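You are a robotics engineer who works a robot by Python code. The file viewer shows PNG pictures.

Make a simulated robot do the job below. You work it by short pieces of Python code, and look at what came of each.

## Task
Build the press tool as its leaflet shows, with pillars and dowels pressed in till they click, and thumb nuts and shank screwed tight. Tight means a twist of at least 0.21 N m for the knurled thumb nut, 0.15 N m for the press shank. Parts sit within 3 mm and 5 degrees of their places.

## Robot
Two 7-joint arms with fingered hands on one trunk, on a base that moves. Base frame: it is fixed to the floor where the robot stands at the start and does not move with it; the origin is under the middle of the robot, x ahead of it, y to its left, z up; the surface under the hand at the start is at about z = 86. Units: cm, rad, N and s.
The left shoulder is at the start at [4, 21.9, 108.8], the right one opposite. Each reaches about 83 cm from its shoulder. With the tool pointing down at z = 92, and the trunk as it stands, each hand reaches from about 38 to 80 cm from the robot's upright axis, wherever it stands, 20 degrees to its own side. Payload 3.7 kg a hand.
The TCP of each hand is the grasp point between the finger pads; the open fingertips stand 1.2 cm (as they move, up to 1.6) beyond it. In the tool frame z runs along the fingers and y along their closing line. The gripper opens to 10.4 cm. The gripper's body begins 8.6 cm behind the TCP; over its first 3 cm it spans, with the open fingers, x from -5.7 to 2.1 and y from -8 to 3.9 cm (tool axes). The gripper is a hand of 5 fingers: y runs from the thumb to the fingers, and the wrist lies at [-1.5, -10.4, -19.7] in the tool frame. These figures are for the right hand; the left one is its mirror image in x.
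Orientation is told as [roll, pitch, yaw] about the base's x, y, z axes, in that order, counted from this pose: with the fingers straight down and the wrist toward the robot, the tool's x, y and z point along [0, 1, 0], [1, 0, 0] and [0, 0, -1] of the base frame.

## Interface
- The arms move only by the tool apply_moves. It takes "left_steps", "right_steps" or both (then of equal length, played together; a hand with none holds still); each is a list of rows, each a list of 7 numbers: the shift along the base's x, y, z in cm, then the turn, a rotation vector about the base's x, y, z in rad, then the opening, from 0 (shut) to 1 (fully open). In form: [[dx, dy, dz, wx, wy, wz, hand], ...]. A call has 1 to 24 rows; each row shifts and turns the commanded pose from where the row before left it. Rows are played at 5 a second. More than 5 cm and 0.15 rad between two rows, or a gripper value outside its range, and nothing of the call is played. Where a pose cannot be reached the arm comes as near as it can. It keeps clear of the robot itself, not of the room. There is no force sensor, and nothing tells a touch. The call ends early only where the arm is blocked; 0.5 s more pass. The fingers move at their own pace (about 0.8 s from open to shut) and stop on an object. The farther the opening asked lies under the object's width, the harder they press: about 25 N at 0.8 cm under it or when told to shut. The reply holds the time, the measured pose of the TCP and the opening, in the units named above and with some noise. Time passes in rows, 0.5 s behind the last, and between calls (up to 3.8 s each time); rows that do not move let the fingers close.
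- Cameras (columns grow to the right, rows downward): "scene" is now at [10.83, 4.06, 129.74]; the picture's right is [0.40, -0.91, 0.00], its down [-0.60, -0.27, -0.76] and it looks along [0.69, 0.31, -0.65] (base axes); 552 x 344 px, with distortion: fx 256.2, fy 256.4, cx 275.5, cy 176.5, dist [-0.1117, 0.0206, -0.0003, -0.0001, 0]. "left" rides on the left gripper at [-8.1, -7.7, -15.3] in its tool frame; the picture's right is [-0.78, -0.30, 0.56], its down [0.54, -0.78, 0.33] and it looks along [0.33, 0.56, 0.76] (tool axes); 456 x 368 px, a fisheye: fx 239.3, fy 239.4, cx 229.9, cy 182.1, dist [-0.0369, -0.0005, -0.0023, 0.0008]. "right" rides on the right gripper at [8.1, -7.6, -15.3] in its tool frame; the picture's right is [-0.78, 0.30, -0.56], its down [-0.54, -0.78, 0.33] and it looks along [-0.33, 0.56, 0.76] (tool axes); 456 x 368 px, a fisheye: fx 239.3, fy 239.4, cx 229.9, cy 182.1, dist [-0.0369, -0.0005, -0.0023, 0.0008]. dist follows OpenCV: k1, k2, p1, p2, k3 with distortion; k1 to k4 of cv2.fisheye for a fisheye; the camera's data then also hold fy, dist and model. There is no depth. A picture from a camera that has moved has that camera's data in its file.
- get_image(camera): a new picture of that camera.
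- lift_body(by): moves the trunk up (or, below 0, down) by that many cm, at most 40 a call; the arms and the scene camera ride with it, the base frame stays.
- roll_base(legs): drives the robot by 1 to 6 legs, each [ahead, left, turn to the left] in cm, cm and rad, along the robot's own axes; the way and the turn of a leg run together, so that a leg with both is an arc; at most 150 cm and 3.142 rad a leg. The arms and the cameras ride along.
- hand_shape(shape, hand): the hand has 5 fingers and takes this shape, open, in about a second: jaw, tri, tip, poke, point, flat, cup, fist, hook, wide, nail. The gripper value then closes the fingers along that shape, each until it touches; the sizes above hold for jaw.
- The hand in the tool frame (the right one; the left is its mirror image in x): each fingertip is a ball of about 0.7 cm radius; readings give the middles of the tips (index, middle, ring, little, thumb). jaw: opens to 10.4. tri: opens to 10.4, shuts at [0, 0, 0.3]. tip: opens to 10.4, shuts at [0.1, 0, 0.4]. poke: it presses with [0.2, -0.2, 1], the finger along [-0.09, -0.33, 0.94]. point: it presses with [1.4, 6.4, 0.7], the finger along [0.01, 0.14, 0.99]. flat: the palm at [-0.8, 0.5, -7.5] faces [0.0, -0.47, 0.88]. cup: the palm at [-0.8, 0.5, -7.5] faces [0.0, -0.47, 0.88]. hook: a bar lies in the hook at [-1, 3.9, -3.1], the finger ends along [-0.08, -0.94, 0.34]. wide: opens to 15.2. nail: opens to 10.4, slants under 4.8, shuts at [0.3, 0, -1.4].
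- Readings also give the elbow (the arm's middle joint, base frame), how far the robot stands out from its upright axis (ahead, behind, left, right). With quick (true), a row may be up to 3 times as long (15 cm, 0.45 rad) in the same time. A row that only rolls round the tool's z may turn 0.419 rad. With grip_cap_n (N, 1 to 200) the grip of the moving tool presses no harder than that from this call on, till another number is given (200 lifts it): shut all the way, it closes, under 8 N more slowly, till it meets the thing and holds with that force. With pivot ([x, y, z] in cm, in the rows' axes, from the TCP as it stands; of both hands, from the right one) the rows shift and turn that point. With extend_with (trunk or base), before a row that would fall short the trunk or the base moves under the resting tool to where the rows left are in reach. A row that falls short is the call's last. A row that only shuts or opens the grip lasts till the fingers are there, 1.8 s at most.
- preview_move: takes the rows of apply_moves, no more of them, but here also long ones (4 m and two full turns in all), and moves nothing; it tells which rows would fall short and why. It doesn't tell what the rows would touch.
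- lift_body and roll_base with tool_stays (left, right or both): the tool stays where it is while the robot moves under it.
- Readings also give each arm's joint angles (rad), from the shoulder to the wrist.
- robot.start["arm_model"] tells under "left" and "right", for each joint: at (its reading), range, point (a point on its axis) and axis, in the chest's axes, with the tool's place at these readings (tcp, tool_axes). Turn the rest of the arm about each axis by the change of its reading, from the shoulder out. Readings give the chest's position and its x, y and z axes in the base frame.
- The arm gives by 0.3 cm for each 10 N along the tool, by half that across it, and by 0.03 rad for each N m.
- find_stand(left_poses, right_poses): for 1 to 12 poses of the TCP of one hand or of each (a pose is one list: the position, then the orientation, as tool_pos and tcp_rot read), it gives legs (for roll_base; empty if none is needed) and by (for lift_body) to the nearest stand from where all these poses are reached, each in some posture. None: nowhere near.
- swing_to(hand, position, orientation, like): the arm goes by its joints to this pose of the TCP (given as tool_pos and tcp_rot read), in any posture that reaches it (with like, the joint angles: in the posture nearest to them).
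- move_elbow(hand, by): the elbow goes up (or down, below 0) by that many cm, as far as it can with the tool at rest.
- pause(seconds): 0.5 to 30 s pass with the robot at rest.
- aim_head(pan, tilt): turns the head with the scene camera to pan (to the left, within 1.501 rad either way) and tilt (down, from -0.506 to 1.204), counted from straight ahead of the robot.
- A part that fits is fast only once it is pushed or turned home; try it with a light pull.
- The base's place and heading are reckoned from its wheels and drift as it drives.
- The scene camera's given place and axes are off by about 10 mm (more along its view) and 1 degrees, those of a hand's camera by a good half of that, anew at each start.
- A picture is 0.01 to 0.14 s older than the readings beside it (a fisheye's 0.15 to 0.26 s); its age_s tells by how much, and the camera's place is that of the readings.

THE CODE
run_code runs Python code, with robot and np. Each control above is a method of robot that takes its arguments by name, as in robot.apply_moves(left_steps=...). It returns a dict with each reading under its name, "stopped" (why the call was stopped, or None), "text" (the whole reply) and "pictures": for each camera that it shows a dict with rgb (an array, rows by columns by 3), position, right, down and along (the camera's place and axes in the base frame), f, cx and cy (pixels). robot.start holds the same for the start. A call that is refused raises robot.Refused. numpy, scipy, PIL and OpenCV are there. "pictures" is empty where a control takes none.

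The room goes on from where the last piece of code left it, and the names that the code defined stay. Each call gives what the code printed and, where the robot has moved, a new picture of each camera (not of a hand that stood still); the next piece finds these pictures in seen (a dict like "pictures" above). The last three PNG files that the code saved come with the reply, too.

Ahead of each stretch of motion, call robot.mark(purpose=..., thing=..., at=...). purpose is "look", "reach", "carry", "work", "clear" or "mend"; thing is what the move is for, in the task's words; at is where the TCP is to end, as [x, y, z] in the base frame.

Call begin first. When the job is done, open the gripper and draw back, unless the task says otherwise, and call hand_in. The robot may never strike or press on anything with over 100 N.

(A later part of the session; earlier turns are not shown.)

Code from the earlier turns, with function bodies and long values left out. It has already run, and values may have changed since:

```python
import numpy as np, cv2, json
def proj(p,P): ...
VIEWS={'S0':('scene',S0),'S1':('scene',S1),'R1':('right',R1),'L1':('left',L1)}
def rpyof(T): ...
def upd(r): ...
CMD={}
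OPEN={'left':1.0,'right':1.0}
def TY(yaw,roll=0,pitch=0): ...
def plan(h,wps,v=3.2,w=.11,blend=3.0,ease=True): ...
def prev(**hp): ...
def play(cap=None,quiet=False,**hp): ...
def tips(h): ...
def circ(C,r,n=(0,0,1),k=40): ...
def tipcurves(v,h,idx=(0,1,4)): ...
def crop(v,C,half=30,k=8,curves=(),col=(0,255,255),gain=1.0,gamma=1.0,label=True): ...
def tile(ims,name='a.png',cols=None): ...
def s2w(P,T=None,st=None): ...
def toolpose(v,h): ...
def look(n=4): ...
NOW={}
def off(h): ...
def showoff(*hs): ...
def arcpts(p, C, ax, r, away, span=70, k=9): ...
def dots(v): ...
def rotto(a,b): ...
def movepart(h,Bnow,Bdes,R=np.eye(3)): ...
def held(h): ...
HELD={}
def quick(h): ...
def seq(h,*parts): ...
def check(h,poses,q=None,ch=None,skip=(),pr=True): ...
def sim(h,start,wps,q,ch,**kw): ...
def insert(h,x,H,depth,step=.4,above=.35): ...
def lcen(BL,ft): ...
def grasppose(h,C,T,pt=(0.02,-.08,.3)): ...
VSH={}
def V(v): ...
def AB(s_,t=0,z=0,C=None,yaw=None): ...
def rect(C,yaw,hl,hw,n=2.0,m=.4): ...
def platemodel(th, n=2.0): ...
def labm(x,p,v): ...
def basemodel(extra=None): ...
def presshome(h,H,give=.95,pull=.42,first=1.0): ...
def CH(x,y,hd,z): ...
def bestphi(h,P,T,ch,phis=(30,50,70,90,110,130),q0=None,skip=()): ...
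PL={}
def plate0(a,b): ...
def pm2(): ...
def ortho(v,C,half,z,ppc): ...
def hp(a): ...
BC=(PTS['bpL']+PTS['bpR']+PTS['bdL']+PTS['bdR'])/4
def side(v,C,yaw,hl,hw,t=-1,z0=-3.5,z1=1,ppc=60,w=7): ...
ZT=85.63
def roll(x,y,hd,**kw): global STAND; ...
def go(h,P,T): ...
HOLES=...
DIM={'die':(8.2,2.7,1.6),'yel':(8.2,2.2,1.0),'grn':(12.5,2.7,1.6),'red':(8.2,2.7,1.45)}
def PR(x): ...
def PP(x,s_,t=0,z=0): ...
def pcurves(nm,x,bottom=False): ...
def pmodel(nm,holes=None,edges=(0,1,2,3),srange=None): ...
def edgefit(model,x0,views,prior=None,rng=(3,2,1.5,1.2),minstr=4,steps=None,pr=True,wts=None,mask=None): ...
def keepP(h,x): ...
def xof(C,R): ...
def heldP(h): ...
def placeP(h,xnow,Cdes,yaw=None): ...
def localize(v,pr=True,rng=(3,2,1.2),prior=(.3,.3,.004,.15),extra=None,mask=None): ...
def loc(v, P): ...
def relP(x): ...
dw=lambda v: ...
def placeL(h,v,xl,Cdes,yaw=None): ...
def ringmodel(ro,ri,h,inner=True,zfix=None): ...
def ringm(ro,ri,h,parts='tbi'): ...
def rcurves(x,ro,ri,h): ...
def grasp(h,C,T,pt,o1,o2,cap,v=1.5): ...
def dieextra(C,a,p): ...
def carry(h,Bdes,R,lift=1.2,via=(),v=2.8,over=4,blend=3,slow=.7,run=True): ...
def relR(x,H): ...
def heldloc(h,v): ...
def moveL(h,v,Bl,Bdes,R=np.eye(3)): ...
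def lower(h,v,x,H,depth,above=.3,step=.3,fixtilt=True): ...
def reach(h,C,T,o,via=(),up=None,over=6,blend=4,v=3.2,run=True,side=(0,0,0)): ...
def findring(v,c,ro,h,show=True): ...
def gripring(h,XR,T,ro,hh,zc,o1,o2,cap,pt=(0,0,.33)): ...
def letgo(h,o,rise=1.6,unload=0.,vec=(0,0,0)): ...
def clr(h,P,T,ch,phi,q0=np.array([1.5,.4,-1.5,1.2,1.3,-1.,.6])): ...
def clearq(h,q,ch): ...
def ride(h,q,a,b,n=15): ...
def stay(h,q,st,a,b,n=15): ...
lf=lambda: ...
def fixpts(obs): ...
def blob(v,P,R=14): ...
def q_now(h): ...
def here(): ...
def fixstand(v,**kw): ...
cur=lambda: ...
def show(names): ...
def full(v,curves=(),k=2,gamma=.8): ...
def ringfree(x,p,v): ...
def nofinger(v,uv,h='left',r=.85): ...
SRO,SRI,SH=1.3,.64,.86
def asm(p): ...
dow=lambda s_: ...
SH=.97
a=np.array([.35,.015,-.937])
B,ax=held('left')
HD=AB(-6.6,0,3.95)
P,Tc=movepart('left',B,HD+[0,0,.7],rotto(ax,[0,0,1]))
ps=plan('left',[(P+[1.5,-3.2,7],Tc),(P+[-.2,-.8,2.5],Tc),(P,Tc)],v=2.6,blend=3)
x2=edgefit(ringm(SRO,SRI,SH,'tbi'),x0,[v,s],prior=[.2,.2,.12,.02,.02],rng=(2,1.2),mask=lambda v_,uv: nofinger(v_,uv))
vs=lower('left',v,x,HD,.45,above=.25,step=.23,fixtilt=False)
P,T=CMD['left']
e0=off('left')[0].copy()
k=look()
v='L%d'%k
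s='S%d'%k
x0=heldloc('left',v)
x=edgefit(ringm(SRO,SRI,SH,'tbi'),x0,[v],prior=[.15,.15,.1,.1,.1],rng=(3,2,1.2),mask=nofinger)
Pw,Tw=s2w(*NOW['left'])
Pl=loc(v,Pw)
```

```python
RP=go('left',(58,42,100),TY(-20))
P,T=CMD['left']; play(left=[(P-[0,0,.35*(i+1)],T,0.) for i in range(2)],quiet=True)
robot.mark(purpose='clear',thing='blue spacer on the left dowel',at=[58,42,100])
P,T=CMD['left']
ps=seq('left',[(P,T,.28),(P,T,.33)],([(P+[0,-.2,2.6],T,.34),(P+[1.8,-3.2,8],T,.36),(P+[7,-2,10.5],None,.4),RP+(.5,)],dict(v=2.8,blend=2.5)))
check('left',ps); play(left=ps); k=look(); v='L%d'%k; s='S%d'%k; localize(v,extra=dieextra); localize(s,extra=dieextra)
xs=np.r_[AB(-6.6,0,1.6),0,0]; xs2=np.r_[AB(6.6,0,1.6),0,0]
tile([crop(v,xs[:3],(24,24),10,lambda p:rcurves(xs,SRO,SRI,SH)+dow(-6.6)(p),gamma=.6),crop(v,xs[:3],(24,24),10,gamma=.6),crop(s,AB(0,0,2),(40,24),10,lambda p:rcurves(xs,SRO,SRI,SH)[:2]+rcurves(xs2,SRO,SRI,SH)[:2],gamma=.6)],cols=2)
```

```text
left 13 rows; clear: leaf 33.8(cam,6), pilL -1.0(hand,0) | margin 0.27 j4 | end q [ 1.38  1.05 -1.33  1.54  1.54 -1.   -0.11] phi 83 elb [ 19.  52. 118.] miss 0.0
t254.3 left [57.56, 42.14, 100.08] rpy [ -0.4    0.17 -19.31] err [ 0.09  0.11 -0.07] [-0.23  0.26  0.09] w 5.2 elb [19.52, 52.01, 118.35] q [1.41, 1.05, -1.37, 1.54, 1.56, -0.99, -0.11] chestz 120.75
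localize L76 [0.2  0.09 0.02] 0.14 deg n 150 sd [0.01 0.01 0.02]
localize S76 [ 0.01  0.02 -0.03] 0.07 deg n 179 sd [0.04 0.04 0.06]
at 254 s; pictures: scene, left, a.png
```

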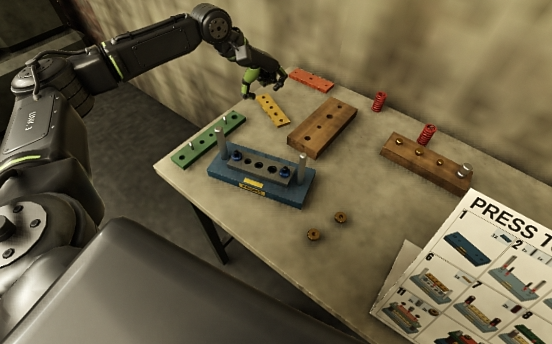

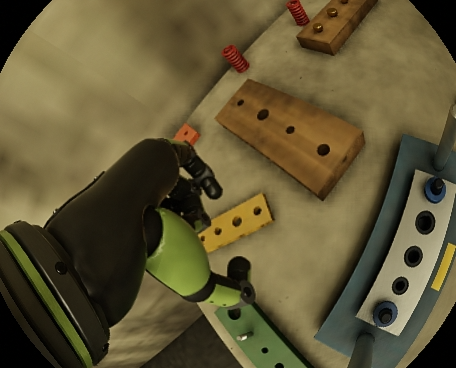

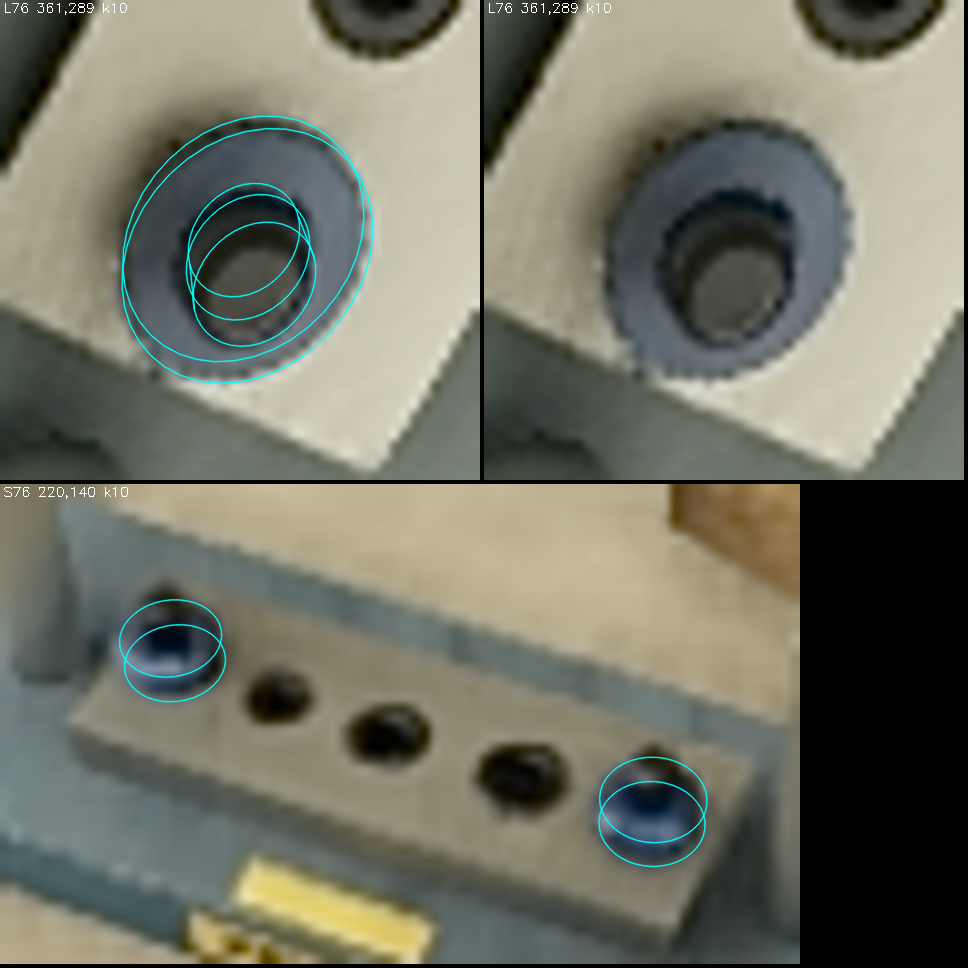

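```python
XY=np.r_[PL['yel'][:4],0,0]; XY[2]=ZT+1.0
XY=edgefit(pmodel('yel',holes=(2,3,4),edges=(3,)),XY,['L76'],prior=[.5,.5,.01,.03,.001,.001],rng=(4,2,1.2)); print(XY,np.degrees(XY[3]))
tile([crop('L76',XY[:3],(50,40),6,pcurves('yel',XY)+dots('L76'),gamma=.7)])
Ty=TY(np.degrees(XY[3])); Cy=np.r_[XY[:2],ZT+1.1]; Ca=AB(0,0,3.7); Ta=TY(16.3)
for st_ in((10,0,14,120.7),(10,0,14,114),(10,0,8,120.7),(10,0,4,120.7),(10,6,10,120.7),(9,12,16,120.7)):
    ch=CH(*st_); print(st_); print('  pick ',bestphi('left',Cy,Ty,ch,phis=(70,90,110))); print('  place',bestphi('left',Ca,Ta,ch,phis=(70,90,110)))
P,Tc=go('left',Cy,Ty); prev(left=plan('left',[(P+[0,0,4],Tc),(P,Tc)]))
```

```text
edgefit L76 n49 med0.13 sd [0.021, 0.014, 0.01, 0.005, 0.001, 0.001]
[67.82 47.65 86.63 -0.42  0.   -0.  ] -24.06306535206046
(10, 0, 14, 120.7)
  pick  70:L39 P6 m0.4/j4 q2=0.5 | 90:L40 P7 m0.4/j4 q2=0.5 | 110:L40 P8 m0.4/j4 q2=0.5
  place 70:L25 P9 m0.2/j4 q2=1.0 | 90:L25 P9 m0.2/j4 q2=1.1 | 110:L25 P9 m0.2/j4 q2=1.0
(10, 0, 14, 114)
  pick  70:L38 P4 m0.6/j4 q2=0.6 | 90:L39 P6 m0.6/j4 q2=0.6 | 110:L39 P7 m0.5/j5 q2=0.6
  place 70:L25 P9 m0.2/j4 q2=1.0 | 90:L25 P9 m0.2/j4 q2=1.2 | 110:L25 P9 m0.2/j4 q2=1.1
(10, 0, 8, 120.7)
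  pick  70:L39 P6 m0.7/j4 q2=0.7 | 90:L40 P7 m0.7/j4 q2=0.8 | 110:L40 P9 m0.5/j5 q2=0.7
  place 70:L25 P9 m0.2/j4 q2=1.1 | 90:L25 P9 m0.2/j4 q2=1.3 | 110:L25 P9 m0.2/j4 q2=1.2
(10, 0, 4, 120.7)
  pick  70:L39 P6 m0.8/j4 q2=0.8 | 90:L39 P8 m0.8/j4 q2=0.9 | 110:L39 P9 m0.6/j5 q2=0.9
  place 70:L25 P9 m0.1/j4 q2=1.1 | 90:L25 P9 m0.1/j4 q2=1.4 | 110:L25 P9 m0.0/j3 q2=1.3
(10, 6, 10, 120.7)
  pick  70:L44 P7 m0.9/j4 q2=0.7 | 90:L44 P9 m0.9/j4 q2=0.7 | 110:L44 P10 m0.6/j3 q2=0.7
  place 70:L25 P9 m0.1/j4 q2=1.0 | 90:L25 P9 m0.1/j4 q2=1.0 | 110:L25 P9 m0.1/j4 q2=0.9
(9, 12, 16, 120.7)
  pick  70:L46 P8 m0.8/j4 q2=0.5 | 90:L46 P10 m0.8/j4 q2=0.5 | 110:L46 P11 m0.6/j3 q2=0.5
  place 70:L25 P9 m0.2/j4 q2=0.7 | 90:L25 P9 m0.2/j4 q2=0.7 | 110:L25 P9 m0.2/j4 q2=0.6
left 8 rows: every row is in reach
at 254 s; pictures: scene, a.png
```

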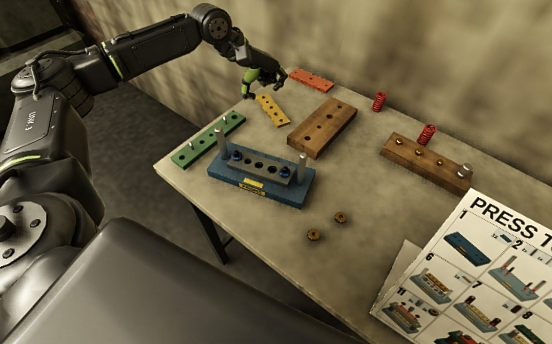

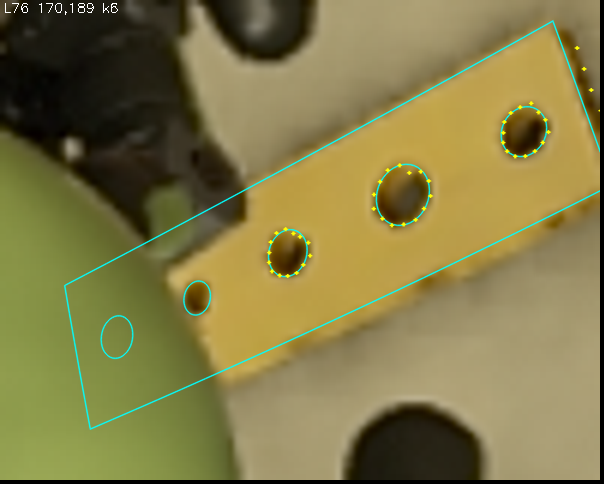

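```python
robot.mark(purpose='reach',thing='yellow stripper plate',at=[67.8,47.7,86.8])
upd(robot.hand_shape(shape='tri',hand='left')); OPEN['left']=1.0
quick('left'); showoff('left')
vs=reach('left',np.r_[XY[:2],ZT+4.5],Ty,.62,over=3,blend=4)
v=vs[0]
XY=edgefit(pmodel('yel',holes=(1,2,3,4),edges=(3,)),XY,[v],prior=[.5,.5,.01,.03,.001,.001],rng=(4,2,1.2)); print(XY,np.degrees(XY[3]))
tile([crop(v,XY[:3],(90,70),5,pcurves('yel',XY,True)+dots(v)+tipcurves(v,'left'),gamma=.7)])
```

```text
left cam-derived [57.69 42.2  99.95] [ -0.17   0.25 -19.4 ] minus cmd [ 0.22  0.17 -0.2 ] [ 0.01  0.26 -0.01]
left 7 rows; clear: leaf 38.9(cam,0) | margin 0.58 j4 | end q [ 1.29  0.61 -1.28  0.61  1.8  -0.97 -0.83] phi 79 elb [ 30.  44. 114.] miss 0.0
t257.1 left [67.08, 47.96, 90.34] rpy [ -0.11  -0.17 -23.66] err [-0.07  0.11  0.01] [-0.16  0.15 -0.18] w 6.34 elb [30.26, 44.66, 113.76] q [1.28, 0.61, -1.24, 0.62, 1.77, -0.98, -0.82] chestz 120.74
left tri [[-0.9, 3.72, 0.42], [0.79, 3.81, 0.38], [2.53, -0.78, -5.62], [3.58, -0.81, -6.36], [-0.04, -3.93, 0.34]]
left cam-derived [67.19 48.04 90.25] [ -0.07  -0.25 -23.64] minus cmd [ 0.04  0.2  -0.08] [-0.14  0.06 -0.15]
edgefit L77 n58 med0.46 sd [0.012, 0.008, 0.01, 0.003, 0.001, 0.001]
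[67.94 47.68 86.63 -0.42 -0.   -0.  ] -24.228116594702644
at 257 s; pictures: scene, left, a.png
```

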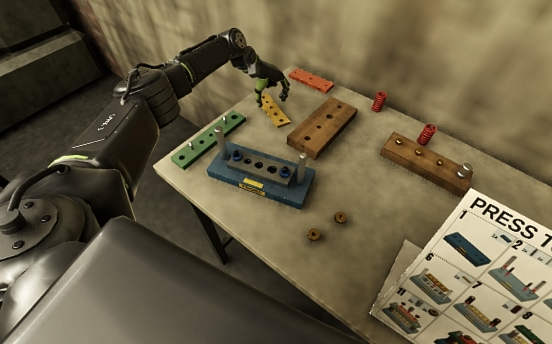

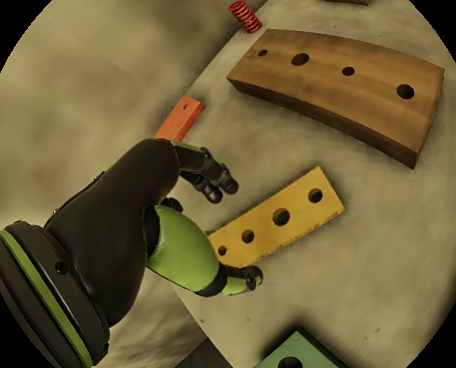

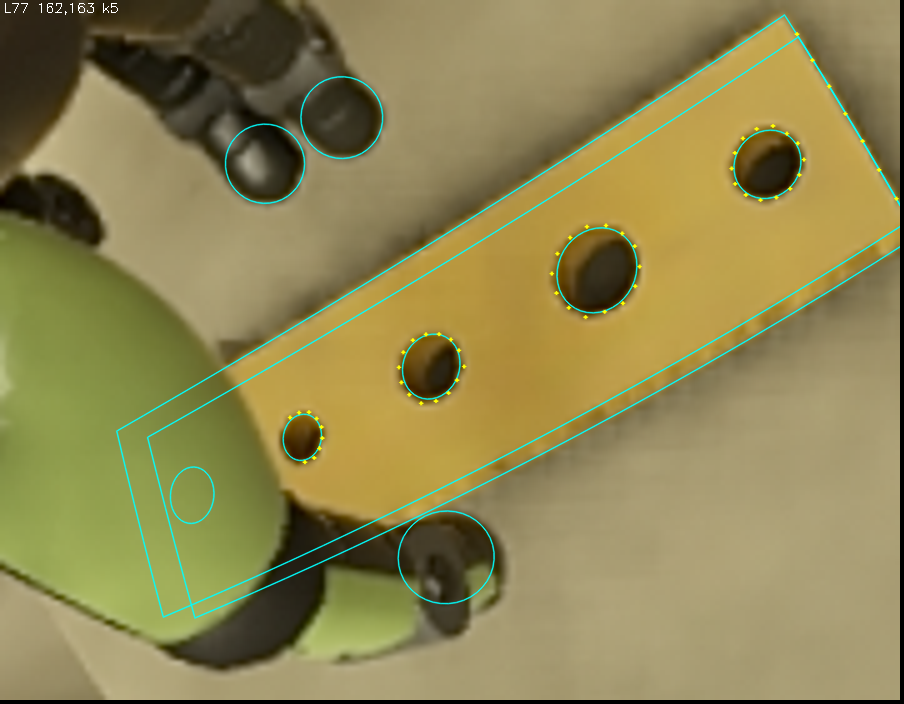

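```python
HOLES['yel']=[(-6.6,.64),(-3.6,.49),(-.5,.64),(3.1,.79),(6.6,.64)]
XY=edgefit(pmodel('yel',holes=(1,2,3,4),edges=(0,1,3)),XY,[v],prior=[.3,.3,.01,.03,.001,.001],rng=(2,1.2),mask=lambda v_,uv: uv[:,0]>218); print(XY,np.degrees(XY[3]))
Ty=TY(np.degrees(XY[3]))
vs=grasp('left',np.r_[XY[:2],ZT+.66],Ty,(0.0,-.08,.38),.6,.56,20); v=vs[0]
x=edgefit(pmodel('yel',holes=(2,3,4),edges=(0,1,3)),XY,[v],prior=[.3,.3,.1,.03,.02,.02],rng=(3,2,1.2),mask=lambda v_,uv: uv[:,0]>245); print(x[:3]-XY[:3],np.degrees(x[3:]-XY[3:]))
keepP('left',x); print(HELD['left'])
tile([crop(v,x[:3],(100,80),4,pcurves('yel',x,True)+dots(v)+tipcurves(v,'left'),gamma=.7)])
```

```text
edgefit L77 n91 med0.20 sd [0.008, 0.006, 0.009, 0.002, 0.001, 0.001]
[67.95 47.69 86.64 -0.42 -0.   -0.  ] -24.100382851485307
t259.2 left [67.81, 47.8, 87.27] rpy [  0.11  -0.11 -23.49] err [ 0.28 -0.03  0.52] [-0.08 -0.09 -0.11] w 5.15 elb [32.01, 41.72, 112.69] q [1.25, 0.5, -1.2, 0.42, 1.79, -0.96, -0.96] chestz 120.81
left tri [[-0.9, 3.14, 0.39], [0.87, 2.76, 0.31], [2.46, -0.62, -5.5], [3.7, -0.83, -6.19], [-0.09, -3.62, 0.27]]
left cam-derived [67.91 47.87 87.05] [  0.12  -0.04 -23.43] minus cmd [0.38 0.04 0.3 ] [-0.05 -0.02 -0.05]
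edgefit L78 n56 med0.11 sd [0.019, 0.009, 0.046, 0.004, 0.01, 0.01]
[-0.03  0.02  0.1 ] [-0.   -0.18 -1.02]
(array([ 0.01, -0.49,  0.31]), array([[-0.  ,  1.  ,  0.01],
       [ 1.  ,  0.  , -0.02],
       [-0.02,  0.01, -1.  ]]))
at 259 s; pictures: scene, left, a.png
```

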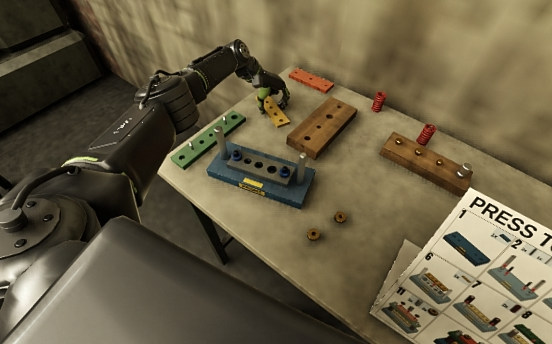

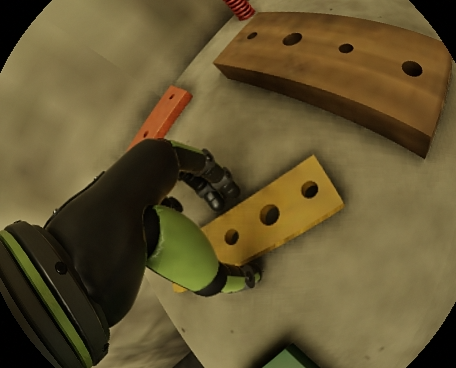

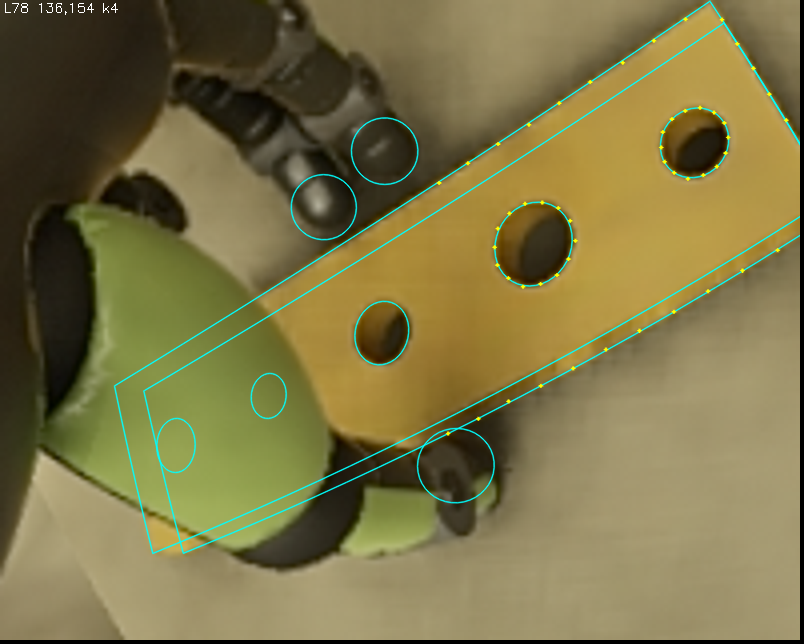

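```python
P,T=CMD['left']; play(left=[(P+[0,0,.33],T,0.),(P+[0,0,.33],T,0.),(P+[0,0,.33],T,0.)],cap=20); tips('left'); k=look(); showoff('left'); v='L%d'%k
x=edgefit(pmodel('yel',holes=(2,3,4),edges=(0,1,3)),x,[v],prior=[.3,.3,.1,.03,.02,.02],rng=(3,2,1.2),mask=lambda v_,uv: uv[:,0]>245); print(x[:3]-XY[:3],np.degrees(x[3:]-XY[3:]))
keepP('left',x); print(HELD['left'])
tile([crop(v,x[:3],(100,80),4,pcurves('yel',x,True)+dots(v)+tipcurves(v,'left'),gamma=.7)])
```

```text
t260.3 left [67.88, 47.78, 87.23] rpy [  0.06  -0.17 -23.43] err [ 0.35 -0.05  0.15] [-0.16 -0.12 -0.06] w 3.66 elb [31.87, 42.25, 112.35] q [1.25, 0.51, -1.2, 0.44, 1.78, -0.96, -0.94] chestz 120.81
left tri [[-0.89, 2.26, 0.4], [0.93, 2.32, 0.45], [2.51, -0.7, -5.66], [3.53, -0.77, -6.33], [0.0, -3.19, 0.26]]
left cam-derived [67.81 47.79 86.96] [  0.07  -0.13 -23.48] minus cmd [ 0.28 -0.04 -0.12] [-0.14 -0.08 -0.1 ]
edgefit L79 n54 med0.10 sd [0.021, 0.01, 0.048, 0.005, 0.01, 0.01]
[-0.17  0.04 -0.  ] [ 0.24  0.36 -1.16]
(array([ 0.08, -0.57,  0.32]), array([[ 0.  ,  1.  , -0.  ],
       [ 1.  , -0.  , -0.02],
       [-0.02, -0.  , -1.  ]]))
at 260 s; pictures: scene, left, a.png
```

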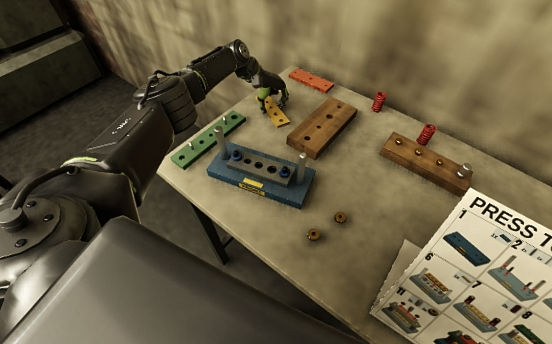

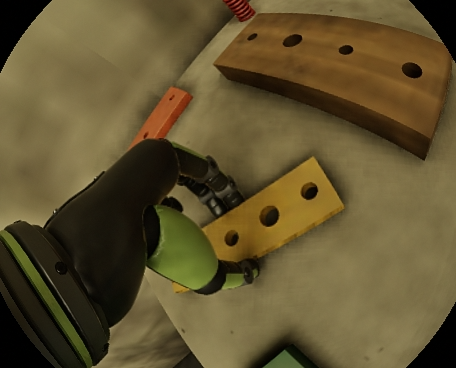

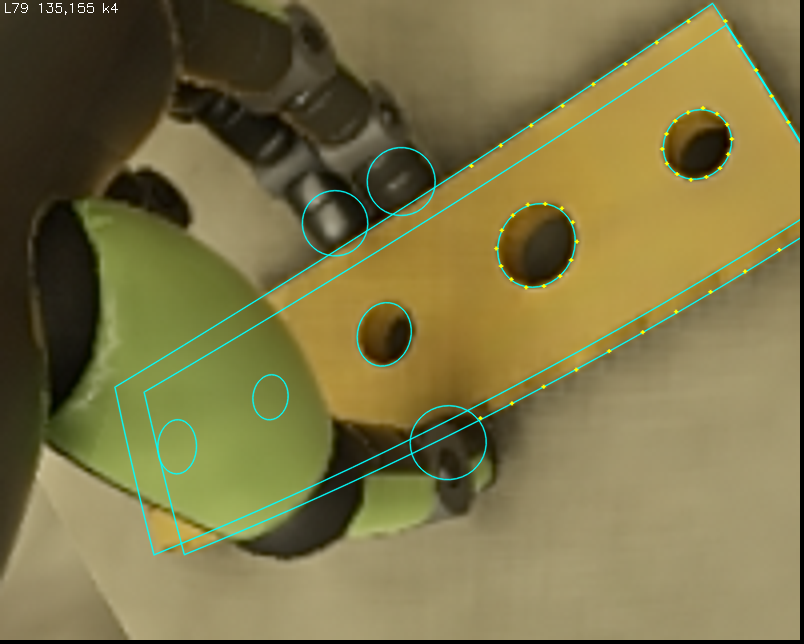

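```python
robot.mark(purpose='carry',thing='yellow stripper plate onto the dowels',at=[45.5,32.9,92.3])
P,T=CMD['left']; play(left=[(P+[0,0,z],T,0.) for z in(.4,1.,1.7)]); tips('left'); k=look(); showoff('left'); v='L%d'%k; s='S%d'%k
x0=heldP('left')
ymask=lambda v_,uv: (uv[:,0]>245) if v_[0]=='L' else np.ones(len(uv),bool)
x=edgefit(pmodel('yel',holes=(2,3,4),edges=(0,1,3)),x0,[v],prior=[.4,.4,.2,.03,.05,.05],rng=(6,3,2,1.2),mask=ymask); print(x[:3]-x0[:3],np.degrees(x[3:]-x0[3:]),np.degrees(x[3:]))
keepP('left',x); print(HELD['left'])
tile([crop(v,x[:3],(100,80),4,pcurves('yel',x,True)+dots(v)+tipcurves(v,'left'),gamma=.7),crop(s,x[:3],(25,25),10,pcurves('yel',x,False),gamma=.7)])
```

```text
t262.3 left [67.56, 47.83, 88.81] rpy [ -0.06   0.23 -23.43] err [0.03 0.   0.03] [-0.11  0.3  -0.06] w 3.29 elb [31.0, 43.51, 112.99] q [1.26, 0.56, -1.21, 0.54, 1.75, -0.98, -0.87] chestz 120.65
left tri [[-0.87, 2.23, 0.41], [0.95, 2.25, 0.41], [2.49, -0.45, -6.44], [3.7, -0.53, -7.04], [0.15, -3.11, 0.3]]
left cam-derived [67.64 47.9  88.63] [  0.03   0.19 -23.55] minus cmd [ 0.12  0.08 -0.15] [-0.04  0.22 -0.17]
edgefit L80 n55 med0.10 sd [0.022, 0.011, 0.053, 0.005, 0.012, 0.011]
[ 0.11 -0.05 -0.06] [-0.75 -1.44  0.1 ] [-24.68  -1.13  -0.77]
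(array([ 0.08, -0.44,  0.38]), array([[-0.01,  1.  ,  0.02],
       [ 1.  ,  0.01, -0.02],
       [-0.02,  0.02, -1.  ]]))
at 262 s; pictures: scene, left, a.png
```

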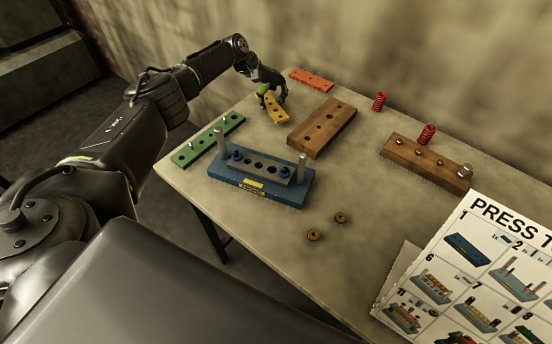

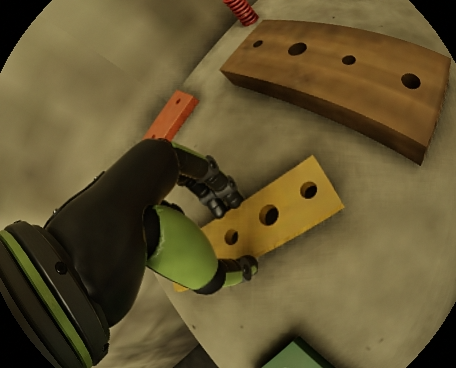

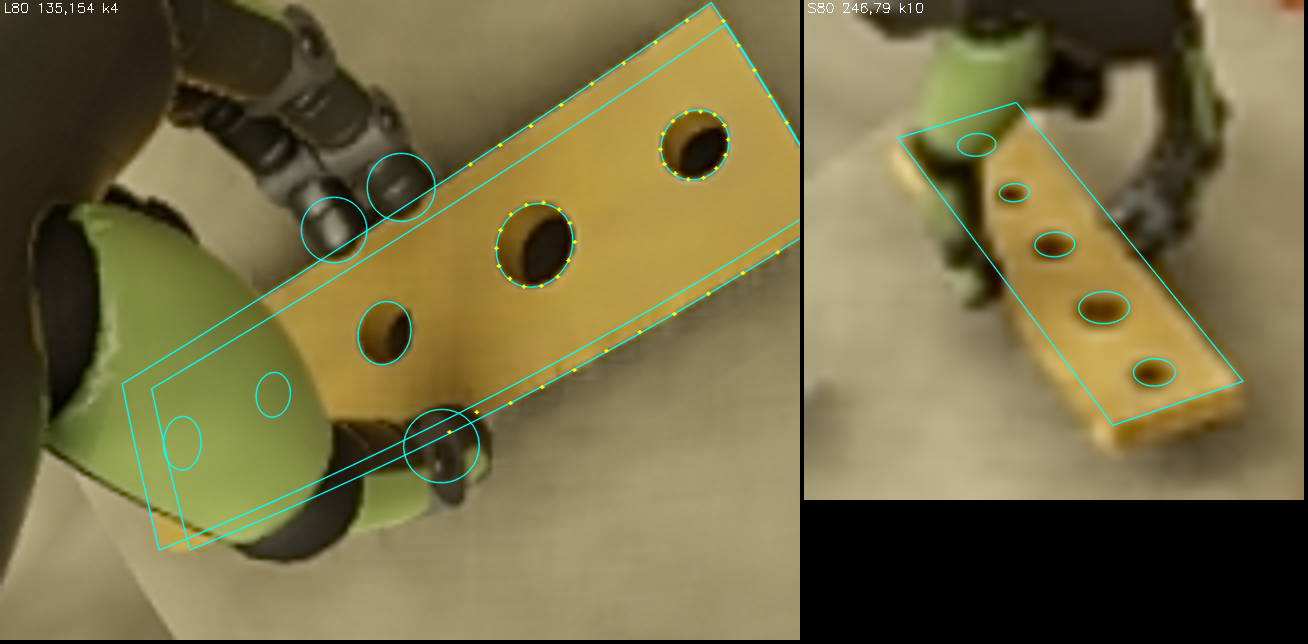

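```python
P,Tc=placeP('left',x,AB(0,0,5.65)); P0,T0_=CMD['left']
ps=plan('left',[(P0+[-1,-.5,4.5],T0_),(P+AB(0,9,2.5)-BC,Tc),(P+AB(0,1,2.2)-BC,Tc),(P,Tc)],v=2.8,w=.1,blend=[3,3,1.5]); check('left',ps)
play(left=ps); tips('left'); k=look(); showoff('left'); v='L%d'%k; s='S%d'%k
def plmask(nm,x,grow=.5,hand='left'):
    hl,hw,th=DIM[nm]
    def m(v_,uv):
        p=V(v_); pts=np.array([PP(x,a*(hl+grow),b*(hw+grow),z) for a in(-1,-.5,0,.5,1) for b in(-1,1) for z in(0,-th)]); hull=cv2.convexHull(proj(p,pts).astype(np.float32))
        return np.array([cv2.pointPolygonTest(hull,(float(a),float(b)),False)<0 for a,b in uv])
    return m
x0=heldP('left')
localize(v,mask=plmask('yel',x0)); localize(s,mask=plmask('yel',x0))
def locP(v,x): return np.r_[loc(v,x[:3]),x[3]-VSH[v][1],x[4:]]
x0=locP(v,x0)
x=edgefit(pmodel('yel',holes=(2,3,4),edges=(0,1,3)),x0,[v],prior=[.2,.2,.1,.03,.02,.02],rng=(3,2,1.2),mask=ymask); print(relP(x))
x2=edgefit(pmodel('yel',edges=(0,1,2,3)),x,[s],prior=[.2,.2,.02,.03,.01,.01],rng=(2,1.2)); print(relP(x2))
tile([crop(v,x[:3],(130,100),4,lambda p:pcurves('yel',x,True)+basemodel()(np.zeros(3),p,v)+dow(6.6)(p)+dow(-6.6)(p),gamma=.7),crop(s,x[:3],(50,30),10,lambda p:pcurves('yel',x,False)+dow(6.6)(p)+dow(-6.6)(p),gamma=.7)],cols=1)
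```

```text
left 14 rows; clear: leaf 24.4(cam,13), pilL 5.2(hand,13) | margin 0.21 j4 | end q [ 1.25  1.15 -1.46  2.3   0.74 -1.35  1.3 ] phi 88 elb [ 16.  53. 116.] miss 0.0
t265.3 left [45.53, 33.03, 94.65] rpy [ 1.43  0.8  17.59] err [-0.04  0.    0.05] [ 0.26  0.17 -0.04] w 3.28 elb [16.08, 53.03, 117.41] q [1.35, 1.14, -1.56, 2.3, 0.76, -1.33, 1.33] chestz 120.6
left tri [[-0.87, 2.23, 0.41], [0.77, 2.2, 0.38], [2.49, -0.45, -6.44], [3.7, -0.53, -7.04], [0.15, -3.11, 0.3]]
left cam-derived [45.62 33.16 94.56] [ 1.45  0.81 17.61] minus cmd [ 0.05  0.14 -0.03] [ 0.27  0.19 -0.02]
localize L81 [-0.03  0.06 -0.2 ] -0.06 deg n 84 sd [0.01 0.01 0.02]
localize S81 [ 0.04  0.04 -0.06] -0.05 deg n 100 sd [0.04 0.04 0.07]
edgefit L81 n54 med0.11 sd [0.02, 0.013, 0.049, 0.004, 0.008, 0.01]
('s -0.03 t -0.04 z 5.96 yaw 0.38 tilt', array([ 0.31, -0.02]))
edgefit S81 n125 med0.16 sd [0.018, 0.021, 0.02, 0.005, 0.005, 0.008]
('s 0.05 t -0.42 z 5.95 yaw -0.08 tilt', array([-0.49, -0.05]))
at 265 s; pictures: scene, left, a.png
```

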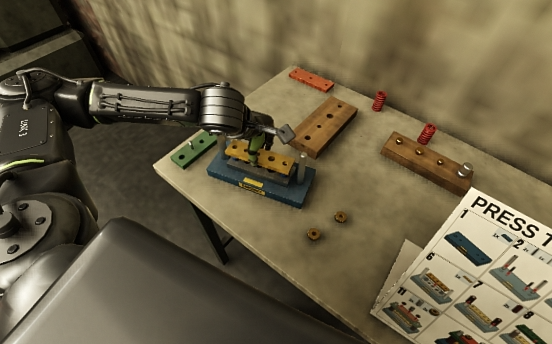

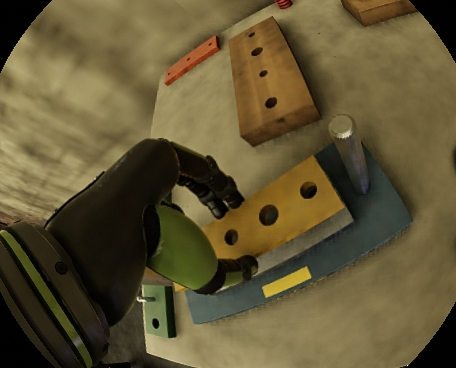

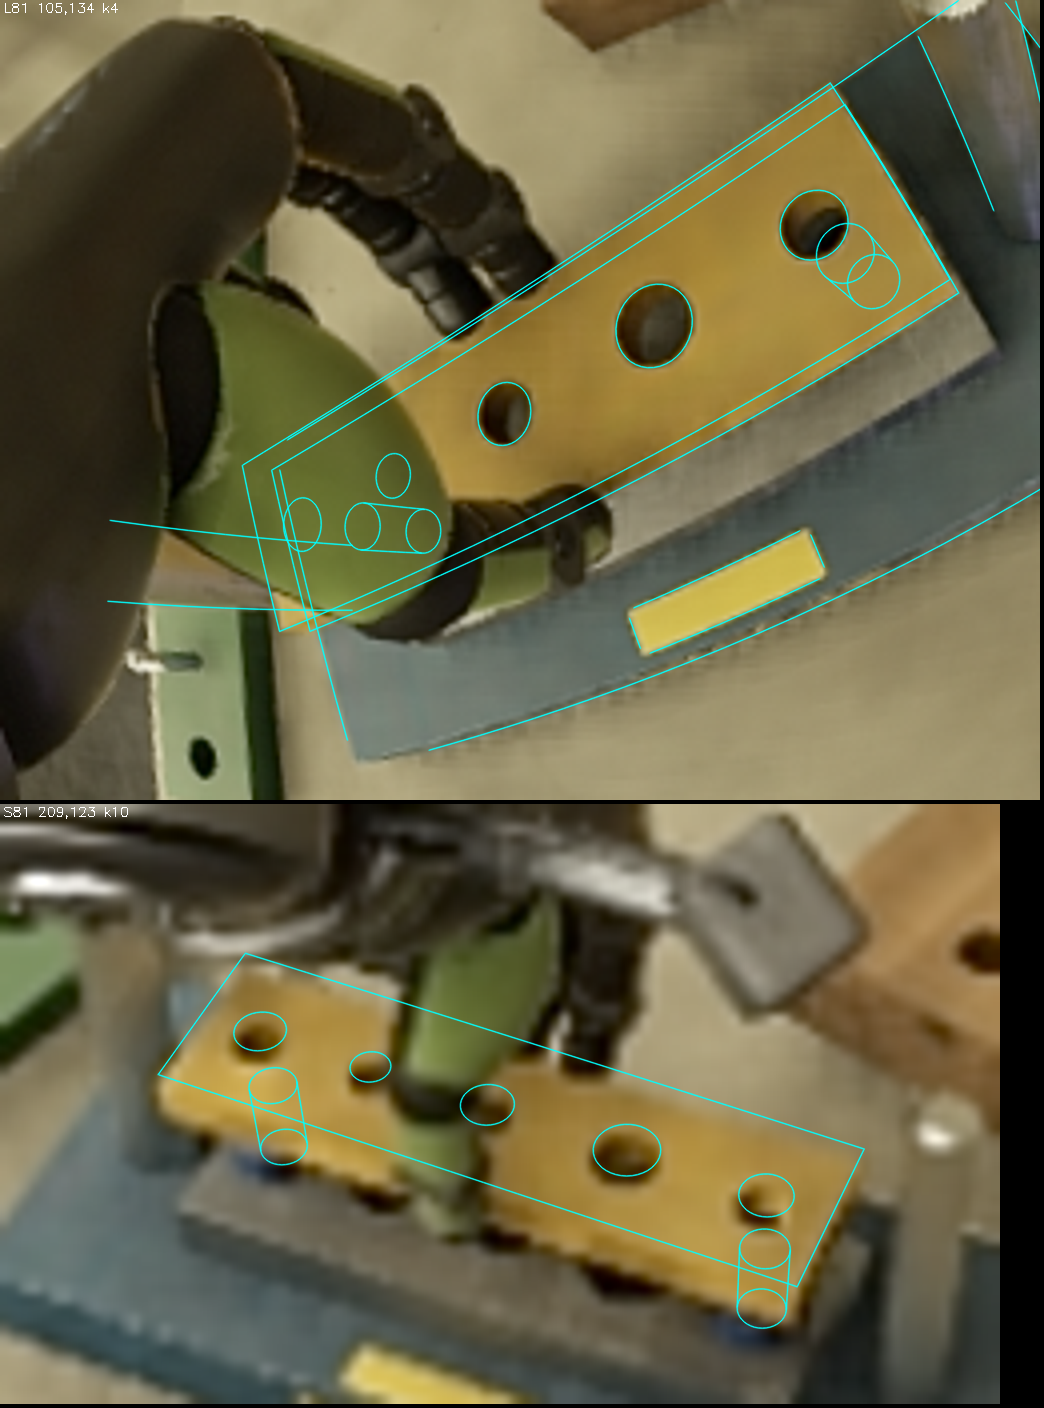

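```python
def dienear(C,a,p):
    x=np.r_[C+[0,0,1.6],a,0,0]; hl,hw,th=DIM['die']; s_=np.linspace(-.93,.93,22)*hl; t=np.linspace(-.8,.8,7)*hw
    out=[PP(x,s_,-hw,-.04),PP(x,s_,-hw,-th+.03),PP(x,hl,t,-.04)]
    return out
def piltop(C,a,p): return [arcpts(p,AB(10.5,0,10.25-.1,C,a),np.array([0,0,1.]),.8,(lambda d:d/np.linalg.norm(d))((AB(10.5,0,0,C,a)-p['position'])*[1,1,0]),80)]
xr_=heldP('left')
for nm,ex in(('near',dienear),('near+top',lambda C,a,p:dienear(C,a,p)+piltop(C,a,p))):
    localize(v,extra=ex,mask=plmask('yel',xr_,.15)); x0=locP(v,xr_)
    x=edgefit(pmodel('yel',holes=(2,3,4),edges=(0,1,3)),x0,[v],prior=[.2,.2,.1,.03,.02,.02],rng=(3,2,1.2),mask=ymask); print(nm,relP(x))
localize(v,extra=lambda C,a,p:dienear(C,a,p)+piltop(C,a,p),mask=plmask('yel',xr_,.15)); dd=dots(v)
im=crop(v,(300,215),(130,115),4,lambda p:basemodel(lambda C,a,p:dienear(C,a,p)+piltop(C,a,p))(np.zeros(3),p,v)+dd,gamma=.7)
xj=edgefit(pmodel('yel',holes=(2,3,4),edges=(0,1,3)),x,[v,s],prior=[.5,.5,.5,.03,.03,.03],rng=(2,1.2),mask=ymask); print('joint',relP(xj))
tile([im,crop(s,x[:3],(50,30),10,lambda p:pcurves('yel',xj,True)+dots(s),gamma=.7)],cols=1)
```

```text
localize L81 [-0.02  0.05 -0.19] 0.18 deg n 126 sd [0.01 0.01 0.03]
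edgefit L81 n54 med0.11 sd [0.02, 0.013, 0.049, 0.004, 0.008, 0.01]
near ('s -0.04 t -0.05 z 5.94 yaw 0.14 tilt', array([ 0.31, -0.02]))
localize L81 [-0.03  0.05 -0.16] 0.17 deg n 135 sd [0.01 0.01 0.02]
edgefit L81 n54 med0.11 sd [0.02, 0.013, 0.049, 0.004, 0.008, 0.01]
near+top ('s -0.04 t -0.04 z 5.91 yaw 0.15 tilt', array([ 0.31, -0.02]))
localize L81 [-0.03  0.05 -0.16] 0.17 deg n 135 sd [0.01 0.01 0.02]
edgefit L81 n55 med0.36 S81 n92 med0.55 sd [0.023, 0.013, 0.045, 0.005, 0.008, 0.012]
joint ('s -0.09 t 0.05 z 5.47 yaw 0.16 tilt', array([-1.45, -2.05]))
at 265 s; pictures: a.png
```

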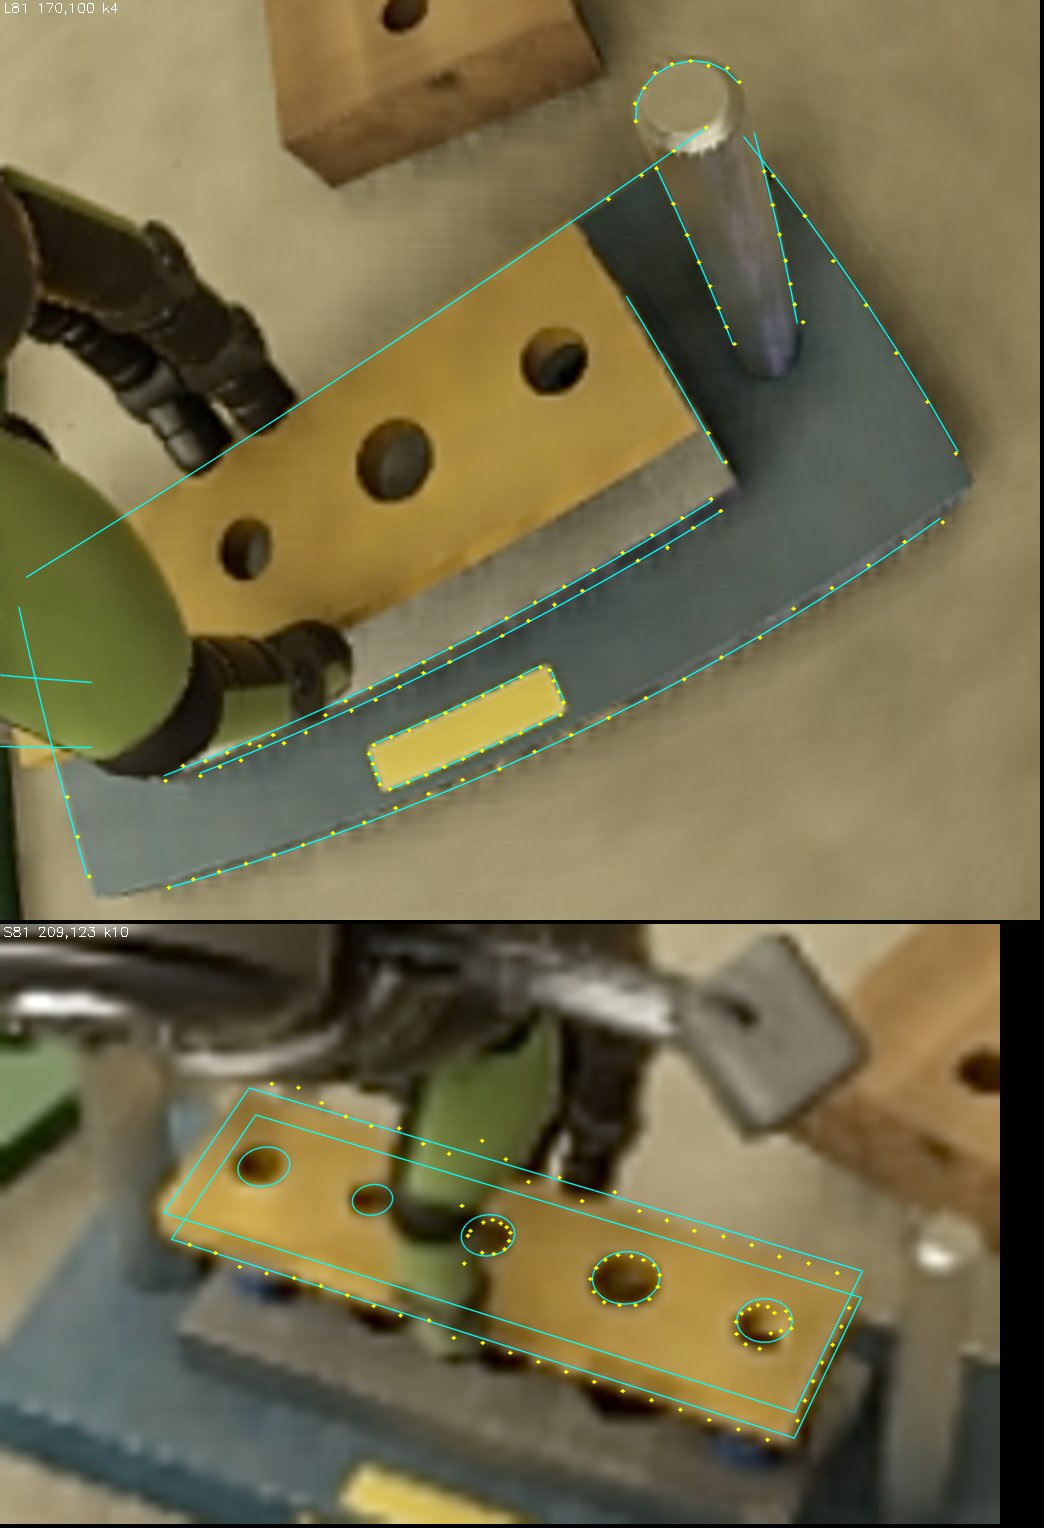

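```python
EX2=lambda C,a,p:dienear(C,a,p)+piltop(C,a,p)
x0=locP(v,xr_); x=edgefit(pmodel('yel',holes=(2,3,4),edges=(0,1,3)),x0,[v],prior=[.2,.2,.1,.03,.02,.02],rng=(3,2,1.2),mask=ymask); x[4:]*=.5
P,Tc=placeL('left',v,x,AB(0,0,5.3)); play(left=plan('left',[(P,Tc)],v=.4,ease=False)); k=look(); showoff('left'); v='L%d'%k; s='S%d'%k
def fityel(v,s,show=True,pri=(.2,.2,.1,.03,.02,.02)):
    xr_=heldP('left'); localize(v,extra=EX2,mask=plmask('yel',xr_,.15)); localize(s,mask=plmask('yel',xr_))
    x=edgefit(pmodel('yel',holes=(2,3,4),edges=(0,1,3)),locP(v,xr_),[v],prior=pri,rng=(3,2,1.2),mask=ymask); print('own',relP(x))
    x2=edgefit(pmodel('yel',edges=(0,1,2,3)),x,[s],prior=[.2,.2,.02,.03,.01,.01],rng=(2,1.2)); print('scene',relP(x2))
    tile([crop(v,PP(x,6.6),(20,20),12,lambda p:[circ(PP(x,6.6),.64),(circ(PP(x,6.6,0,-1),.64),(255,0,255)),(circ(AB(6.6,0,3.95),.6),(0,255,0))],gamma=.5),crop(v,PP(x,6.6),(20,20),12,gamma=.4),crop(s,x[:3],(50,33),10,lambda p:pcurves('yel',x,False)+[circ(AB(10.5,0,10.25),.8),circ(AB(-10.5,0,10.25),1.)],gamma=.7)],cols=2)
    return x
x=fityel(v,s)
```

```text
edgefit L81 n54 med0.11 sd [0.02, 0.013, 0.049, 0.004, 0.008, 0.01]
t266.8 left [45.63, 33.11, 93.96] rpy [ 0.97  0.74 17.65] err [ 0.    0.11 -0.02] [-0.02  0.01  0.18] w 3.28 elb [16.07, 53.0, 117.32] q [1.33, 1.14, -1.56, 2.29, 0.73, -1.3, 1.33] chestz 120.6
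left cam-derived [45.71 33.18 93.69] [ 0.93  0.67 17.53] minus cmd [ 0.09  0.18 -0.3 ] [-0.03 -0.07  0.07]
localize L82 [ 0.13  0.11 -0.09] 0.11 deg n 146 sd [0.01 0.01 0.02]
localize S82 [ 0.    0.04 -0.02] 0.04 deg n 101 sd [0.04 0.04 0.07]
edgefit L82 n55 med0.11 sd [0.021, 0.013, 0.051, 0.004, 0.008, 0.01]
own ('s 0.05 t -0.15 z 4.97 yaw 1.36 tilt', array([0.48, 0.18]))
edgefit S82 n126 med0.18 sd [0.018, 0.02, 0.02, 0.005, 0.006, 0.008]
scene ('s -0.02 t -0.16 z 4.97 yaw 0.94 tilt', array([0.7 , 0.04]))
at 267 s; pictures: scene, left, a.png
```

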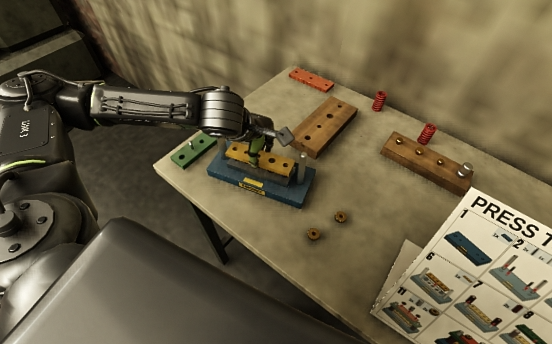

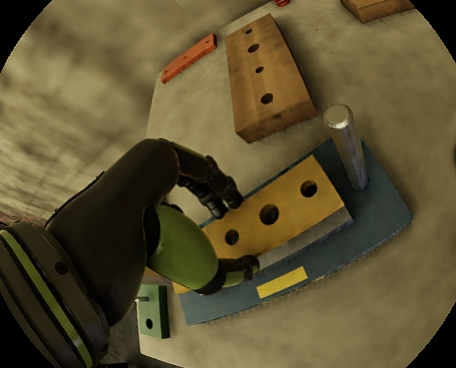

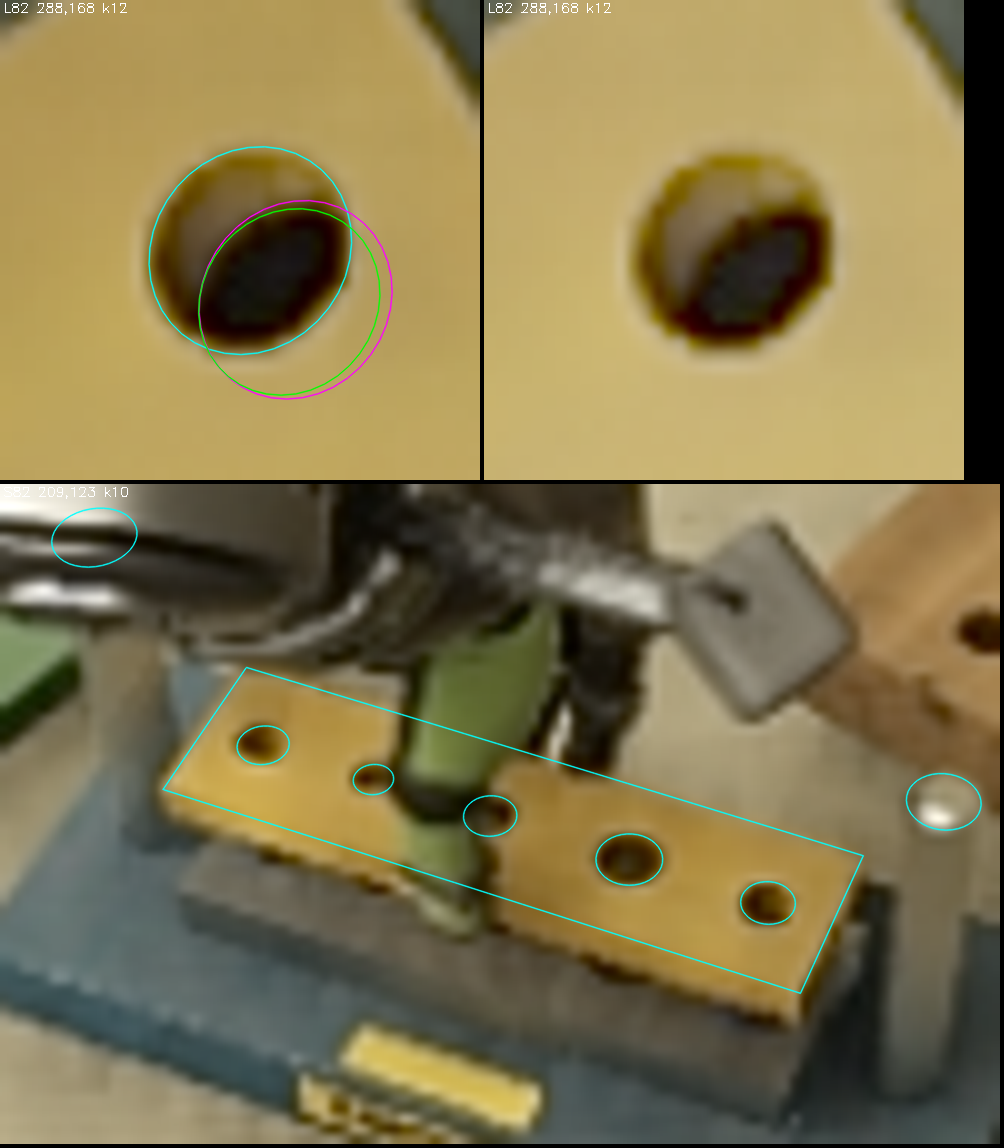

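```python
k=look(); showoff('left'); v='L%d'%k; s='S%d'%k; x=fityel(v,s)
print(VIEWS[v][1].get('age_s'),VIEWS[s][1].get('age_s'))
for vv in('L81','L82',v):
    P,T=toolpose(vv,'left'); sv=VSH.pop(vv); x0=np.r_[P+T@HELD['left'][0],xof(P,T@HELD['left'][1])[3:]]
    xx=edgefit(pmodel('yel',holes=(2,3,4),edges=(0,1,3)),x0,[vv],prior=(.2,.2,.1,.03,.02,.02),rng=(3,2,1.2),mask=ymask,pr=False); VSH[vv]=sv
    print(vv,'in hand',T.T@(xx[:3]-P),np.degrees(xx[3:]-x0[3:]))
```

```text
left cam-derived [45.71 33.18 93.69] [ 0.93  0.67 17.53] minus cmd [ 0.09  0.18 -0.3 ] [-0.03 -0.07  0.07]
localize L83 [ 0.13  0.1  -0.09] 0.14 deg n 146 sd [0.01 0.01 0.02]
localize S83 [ 0.01  0.04 -0.03] 0.06 deg n 101 sd [0.04 0.04 0.07]
edgefit L83 n55 med0.11 sd [0.021, 0.013, 0.051, 0.004, 0.008, 0.01]
own ('s 0.05 t -0.14 z 4.96 yaw 1.23 tilt', array([0.44, 0.11]))
edgefit S83 n126 med0.19 sd [0.018, 0.02, 0.02, 0.005, 0.006, 0.008]
scene ('s -0.02 t -0.15 z 4.96 yaw 1.05 tilt', array([ 0.85, -0.06]))
0.17 0.043
L81 in hand [ 0.1  -0.45  0.39] [0.17 0.01 0.11]
L82 in hand [ 0.03 -0.48  0.39] [1.39 0.71 0.46]
L83 in hand [ 0.03 -0.47  0.4 ] [1.28 0.66 0.39]
at 267 s; pictures: a.png
```

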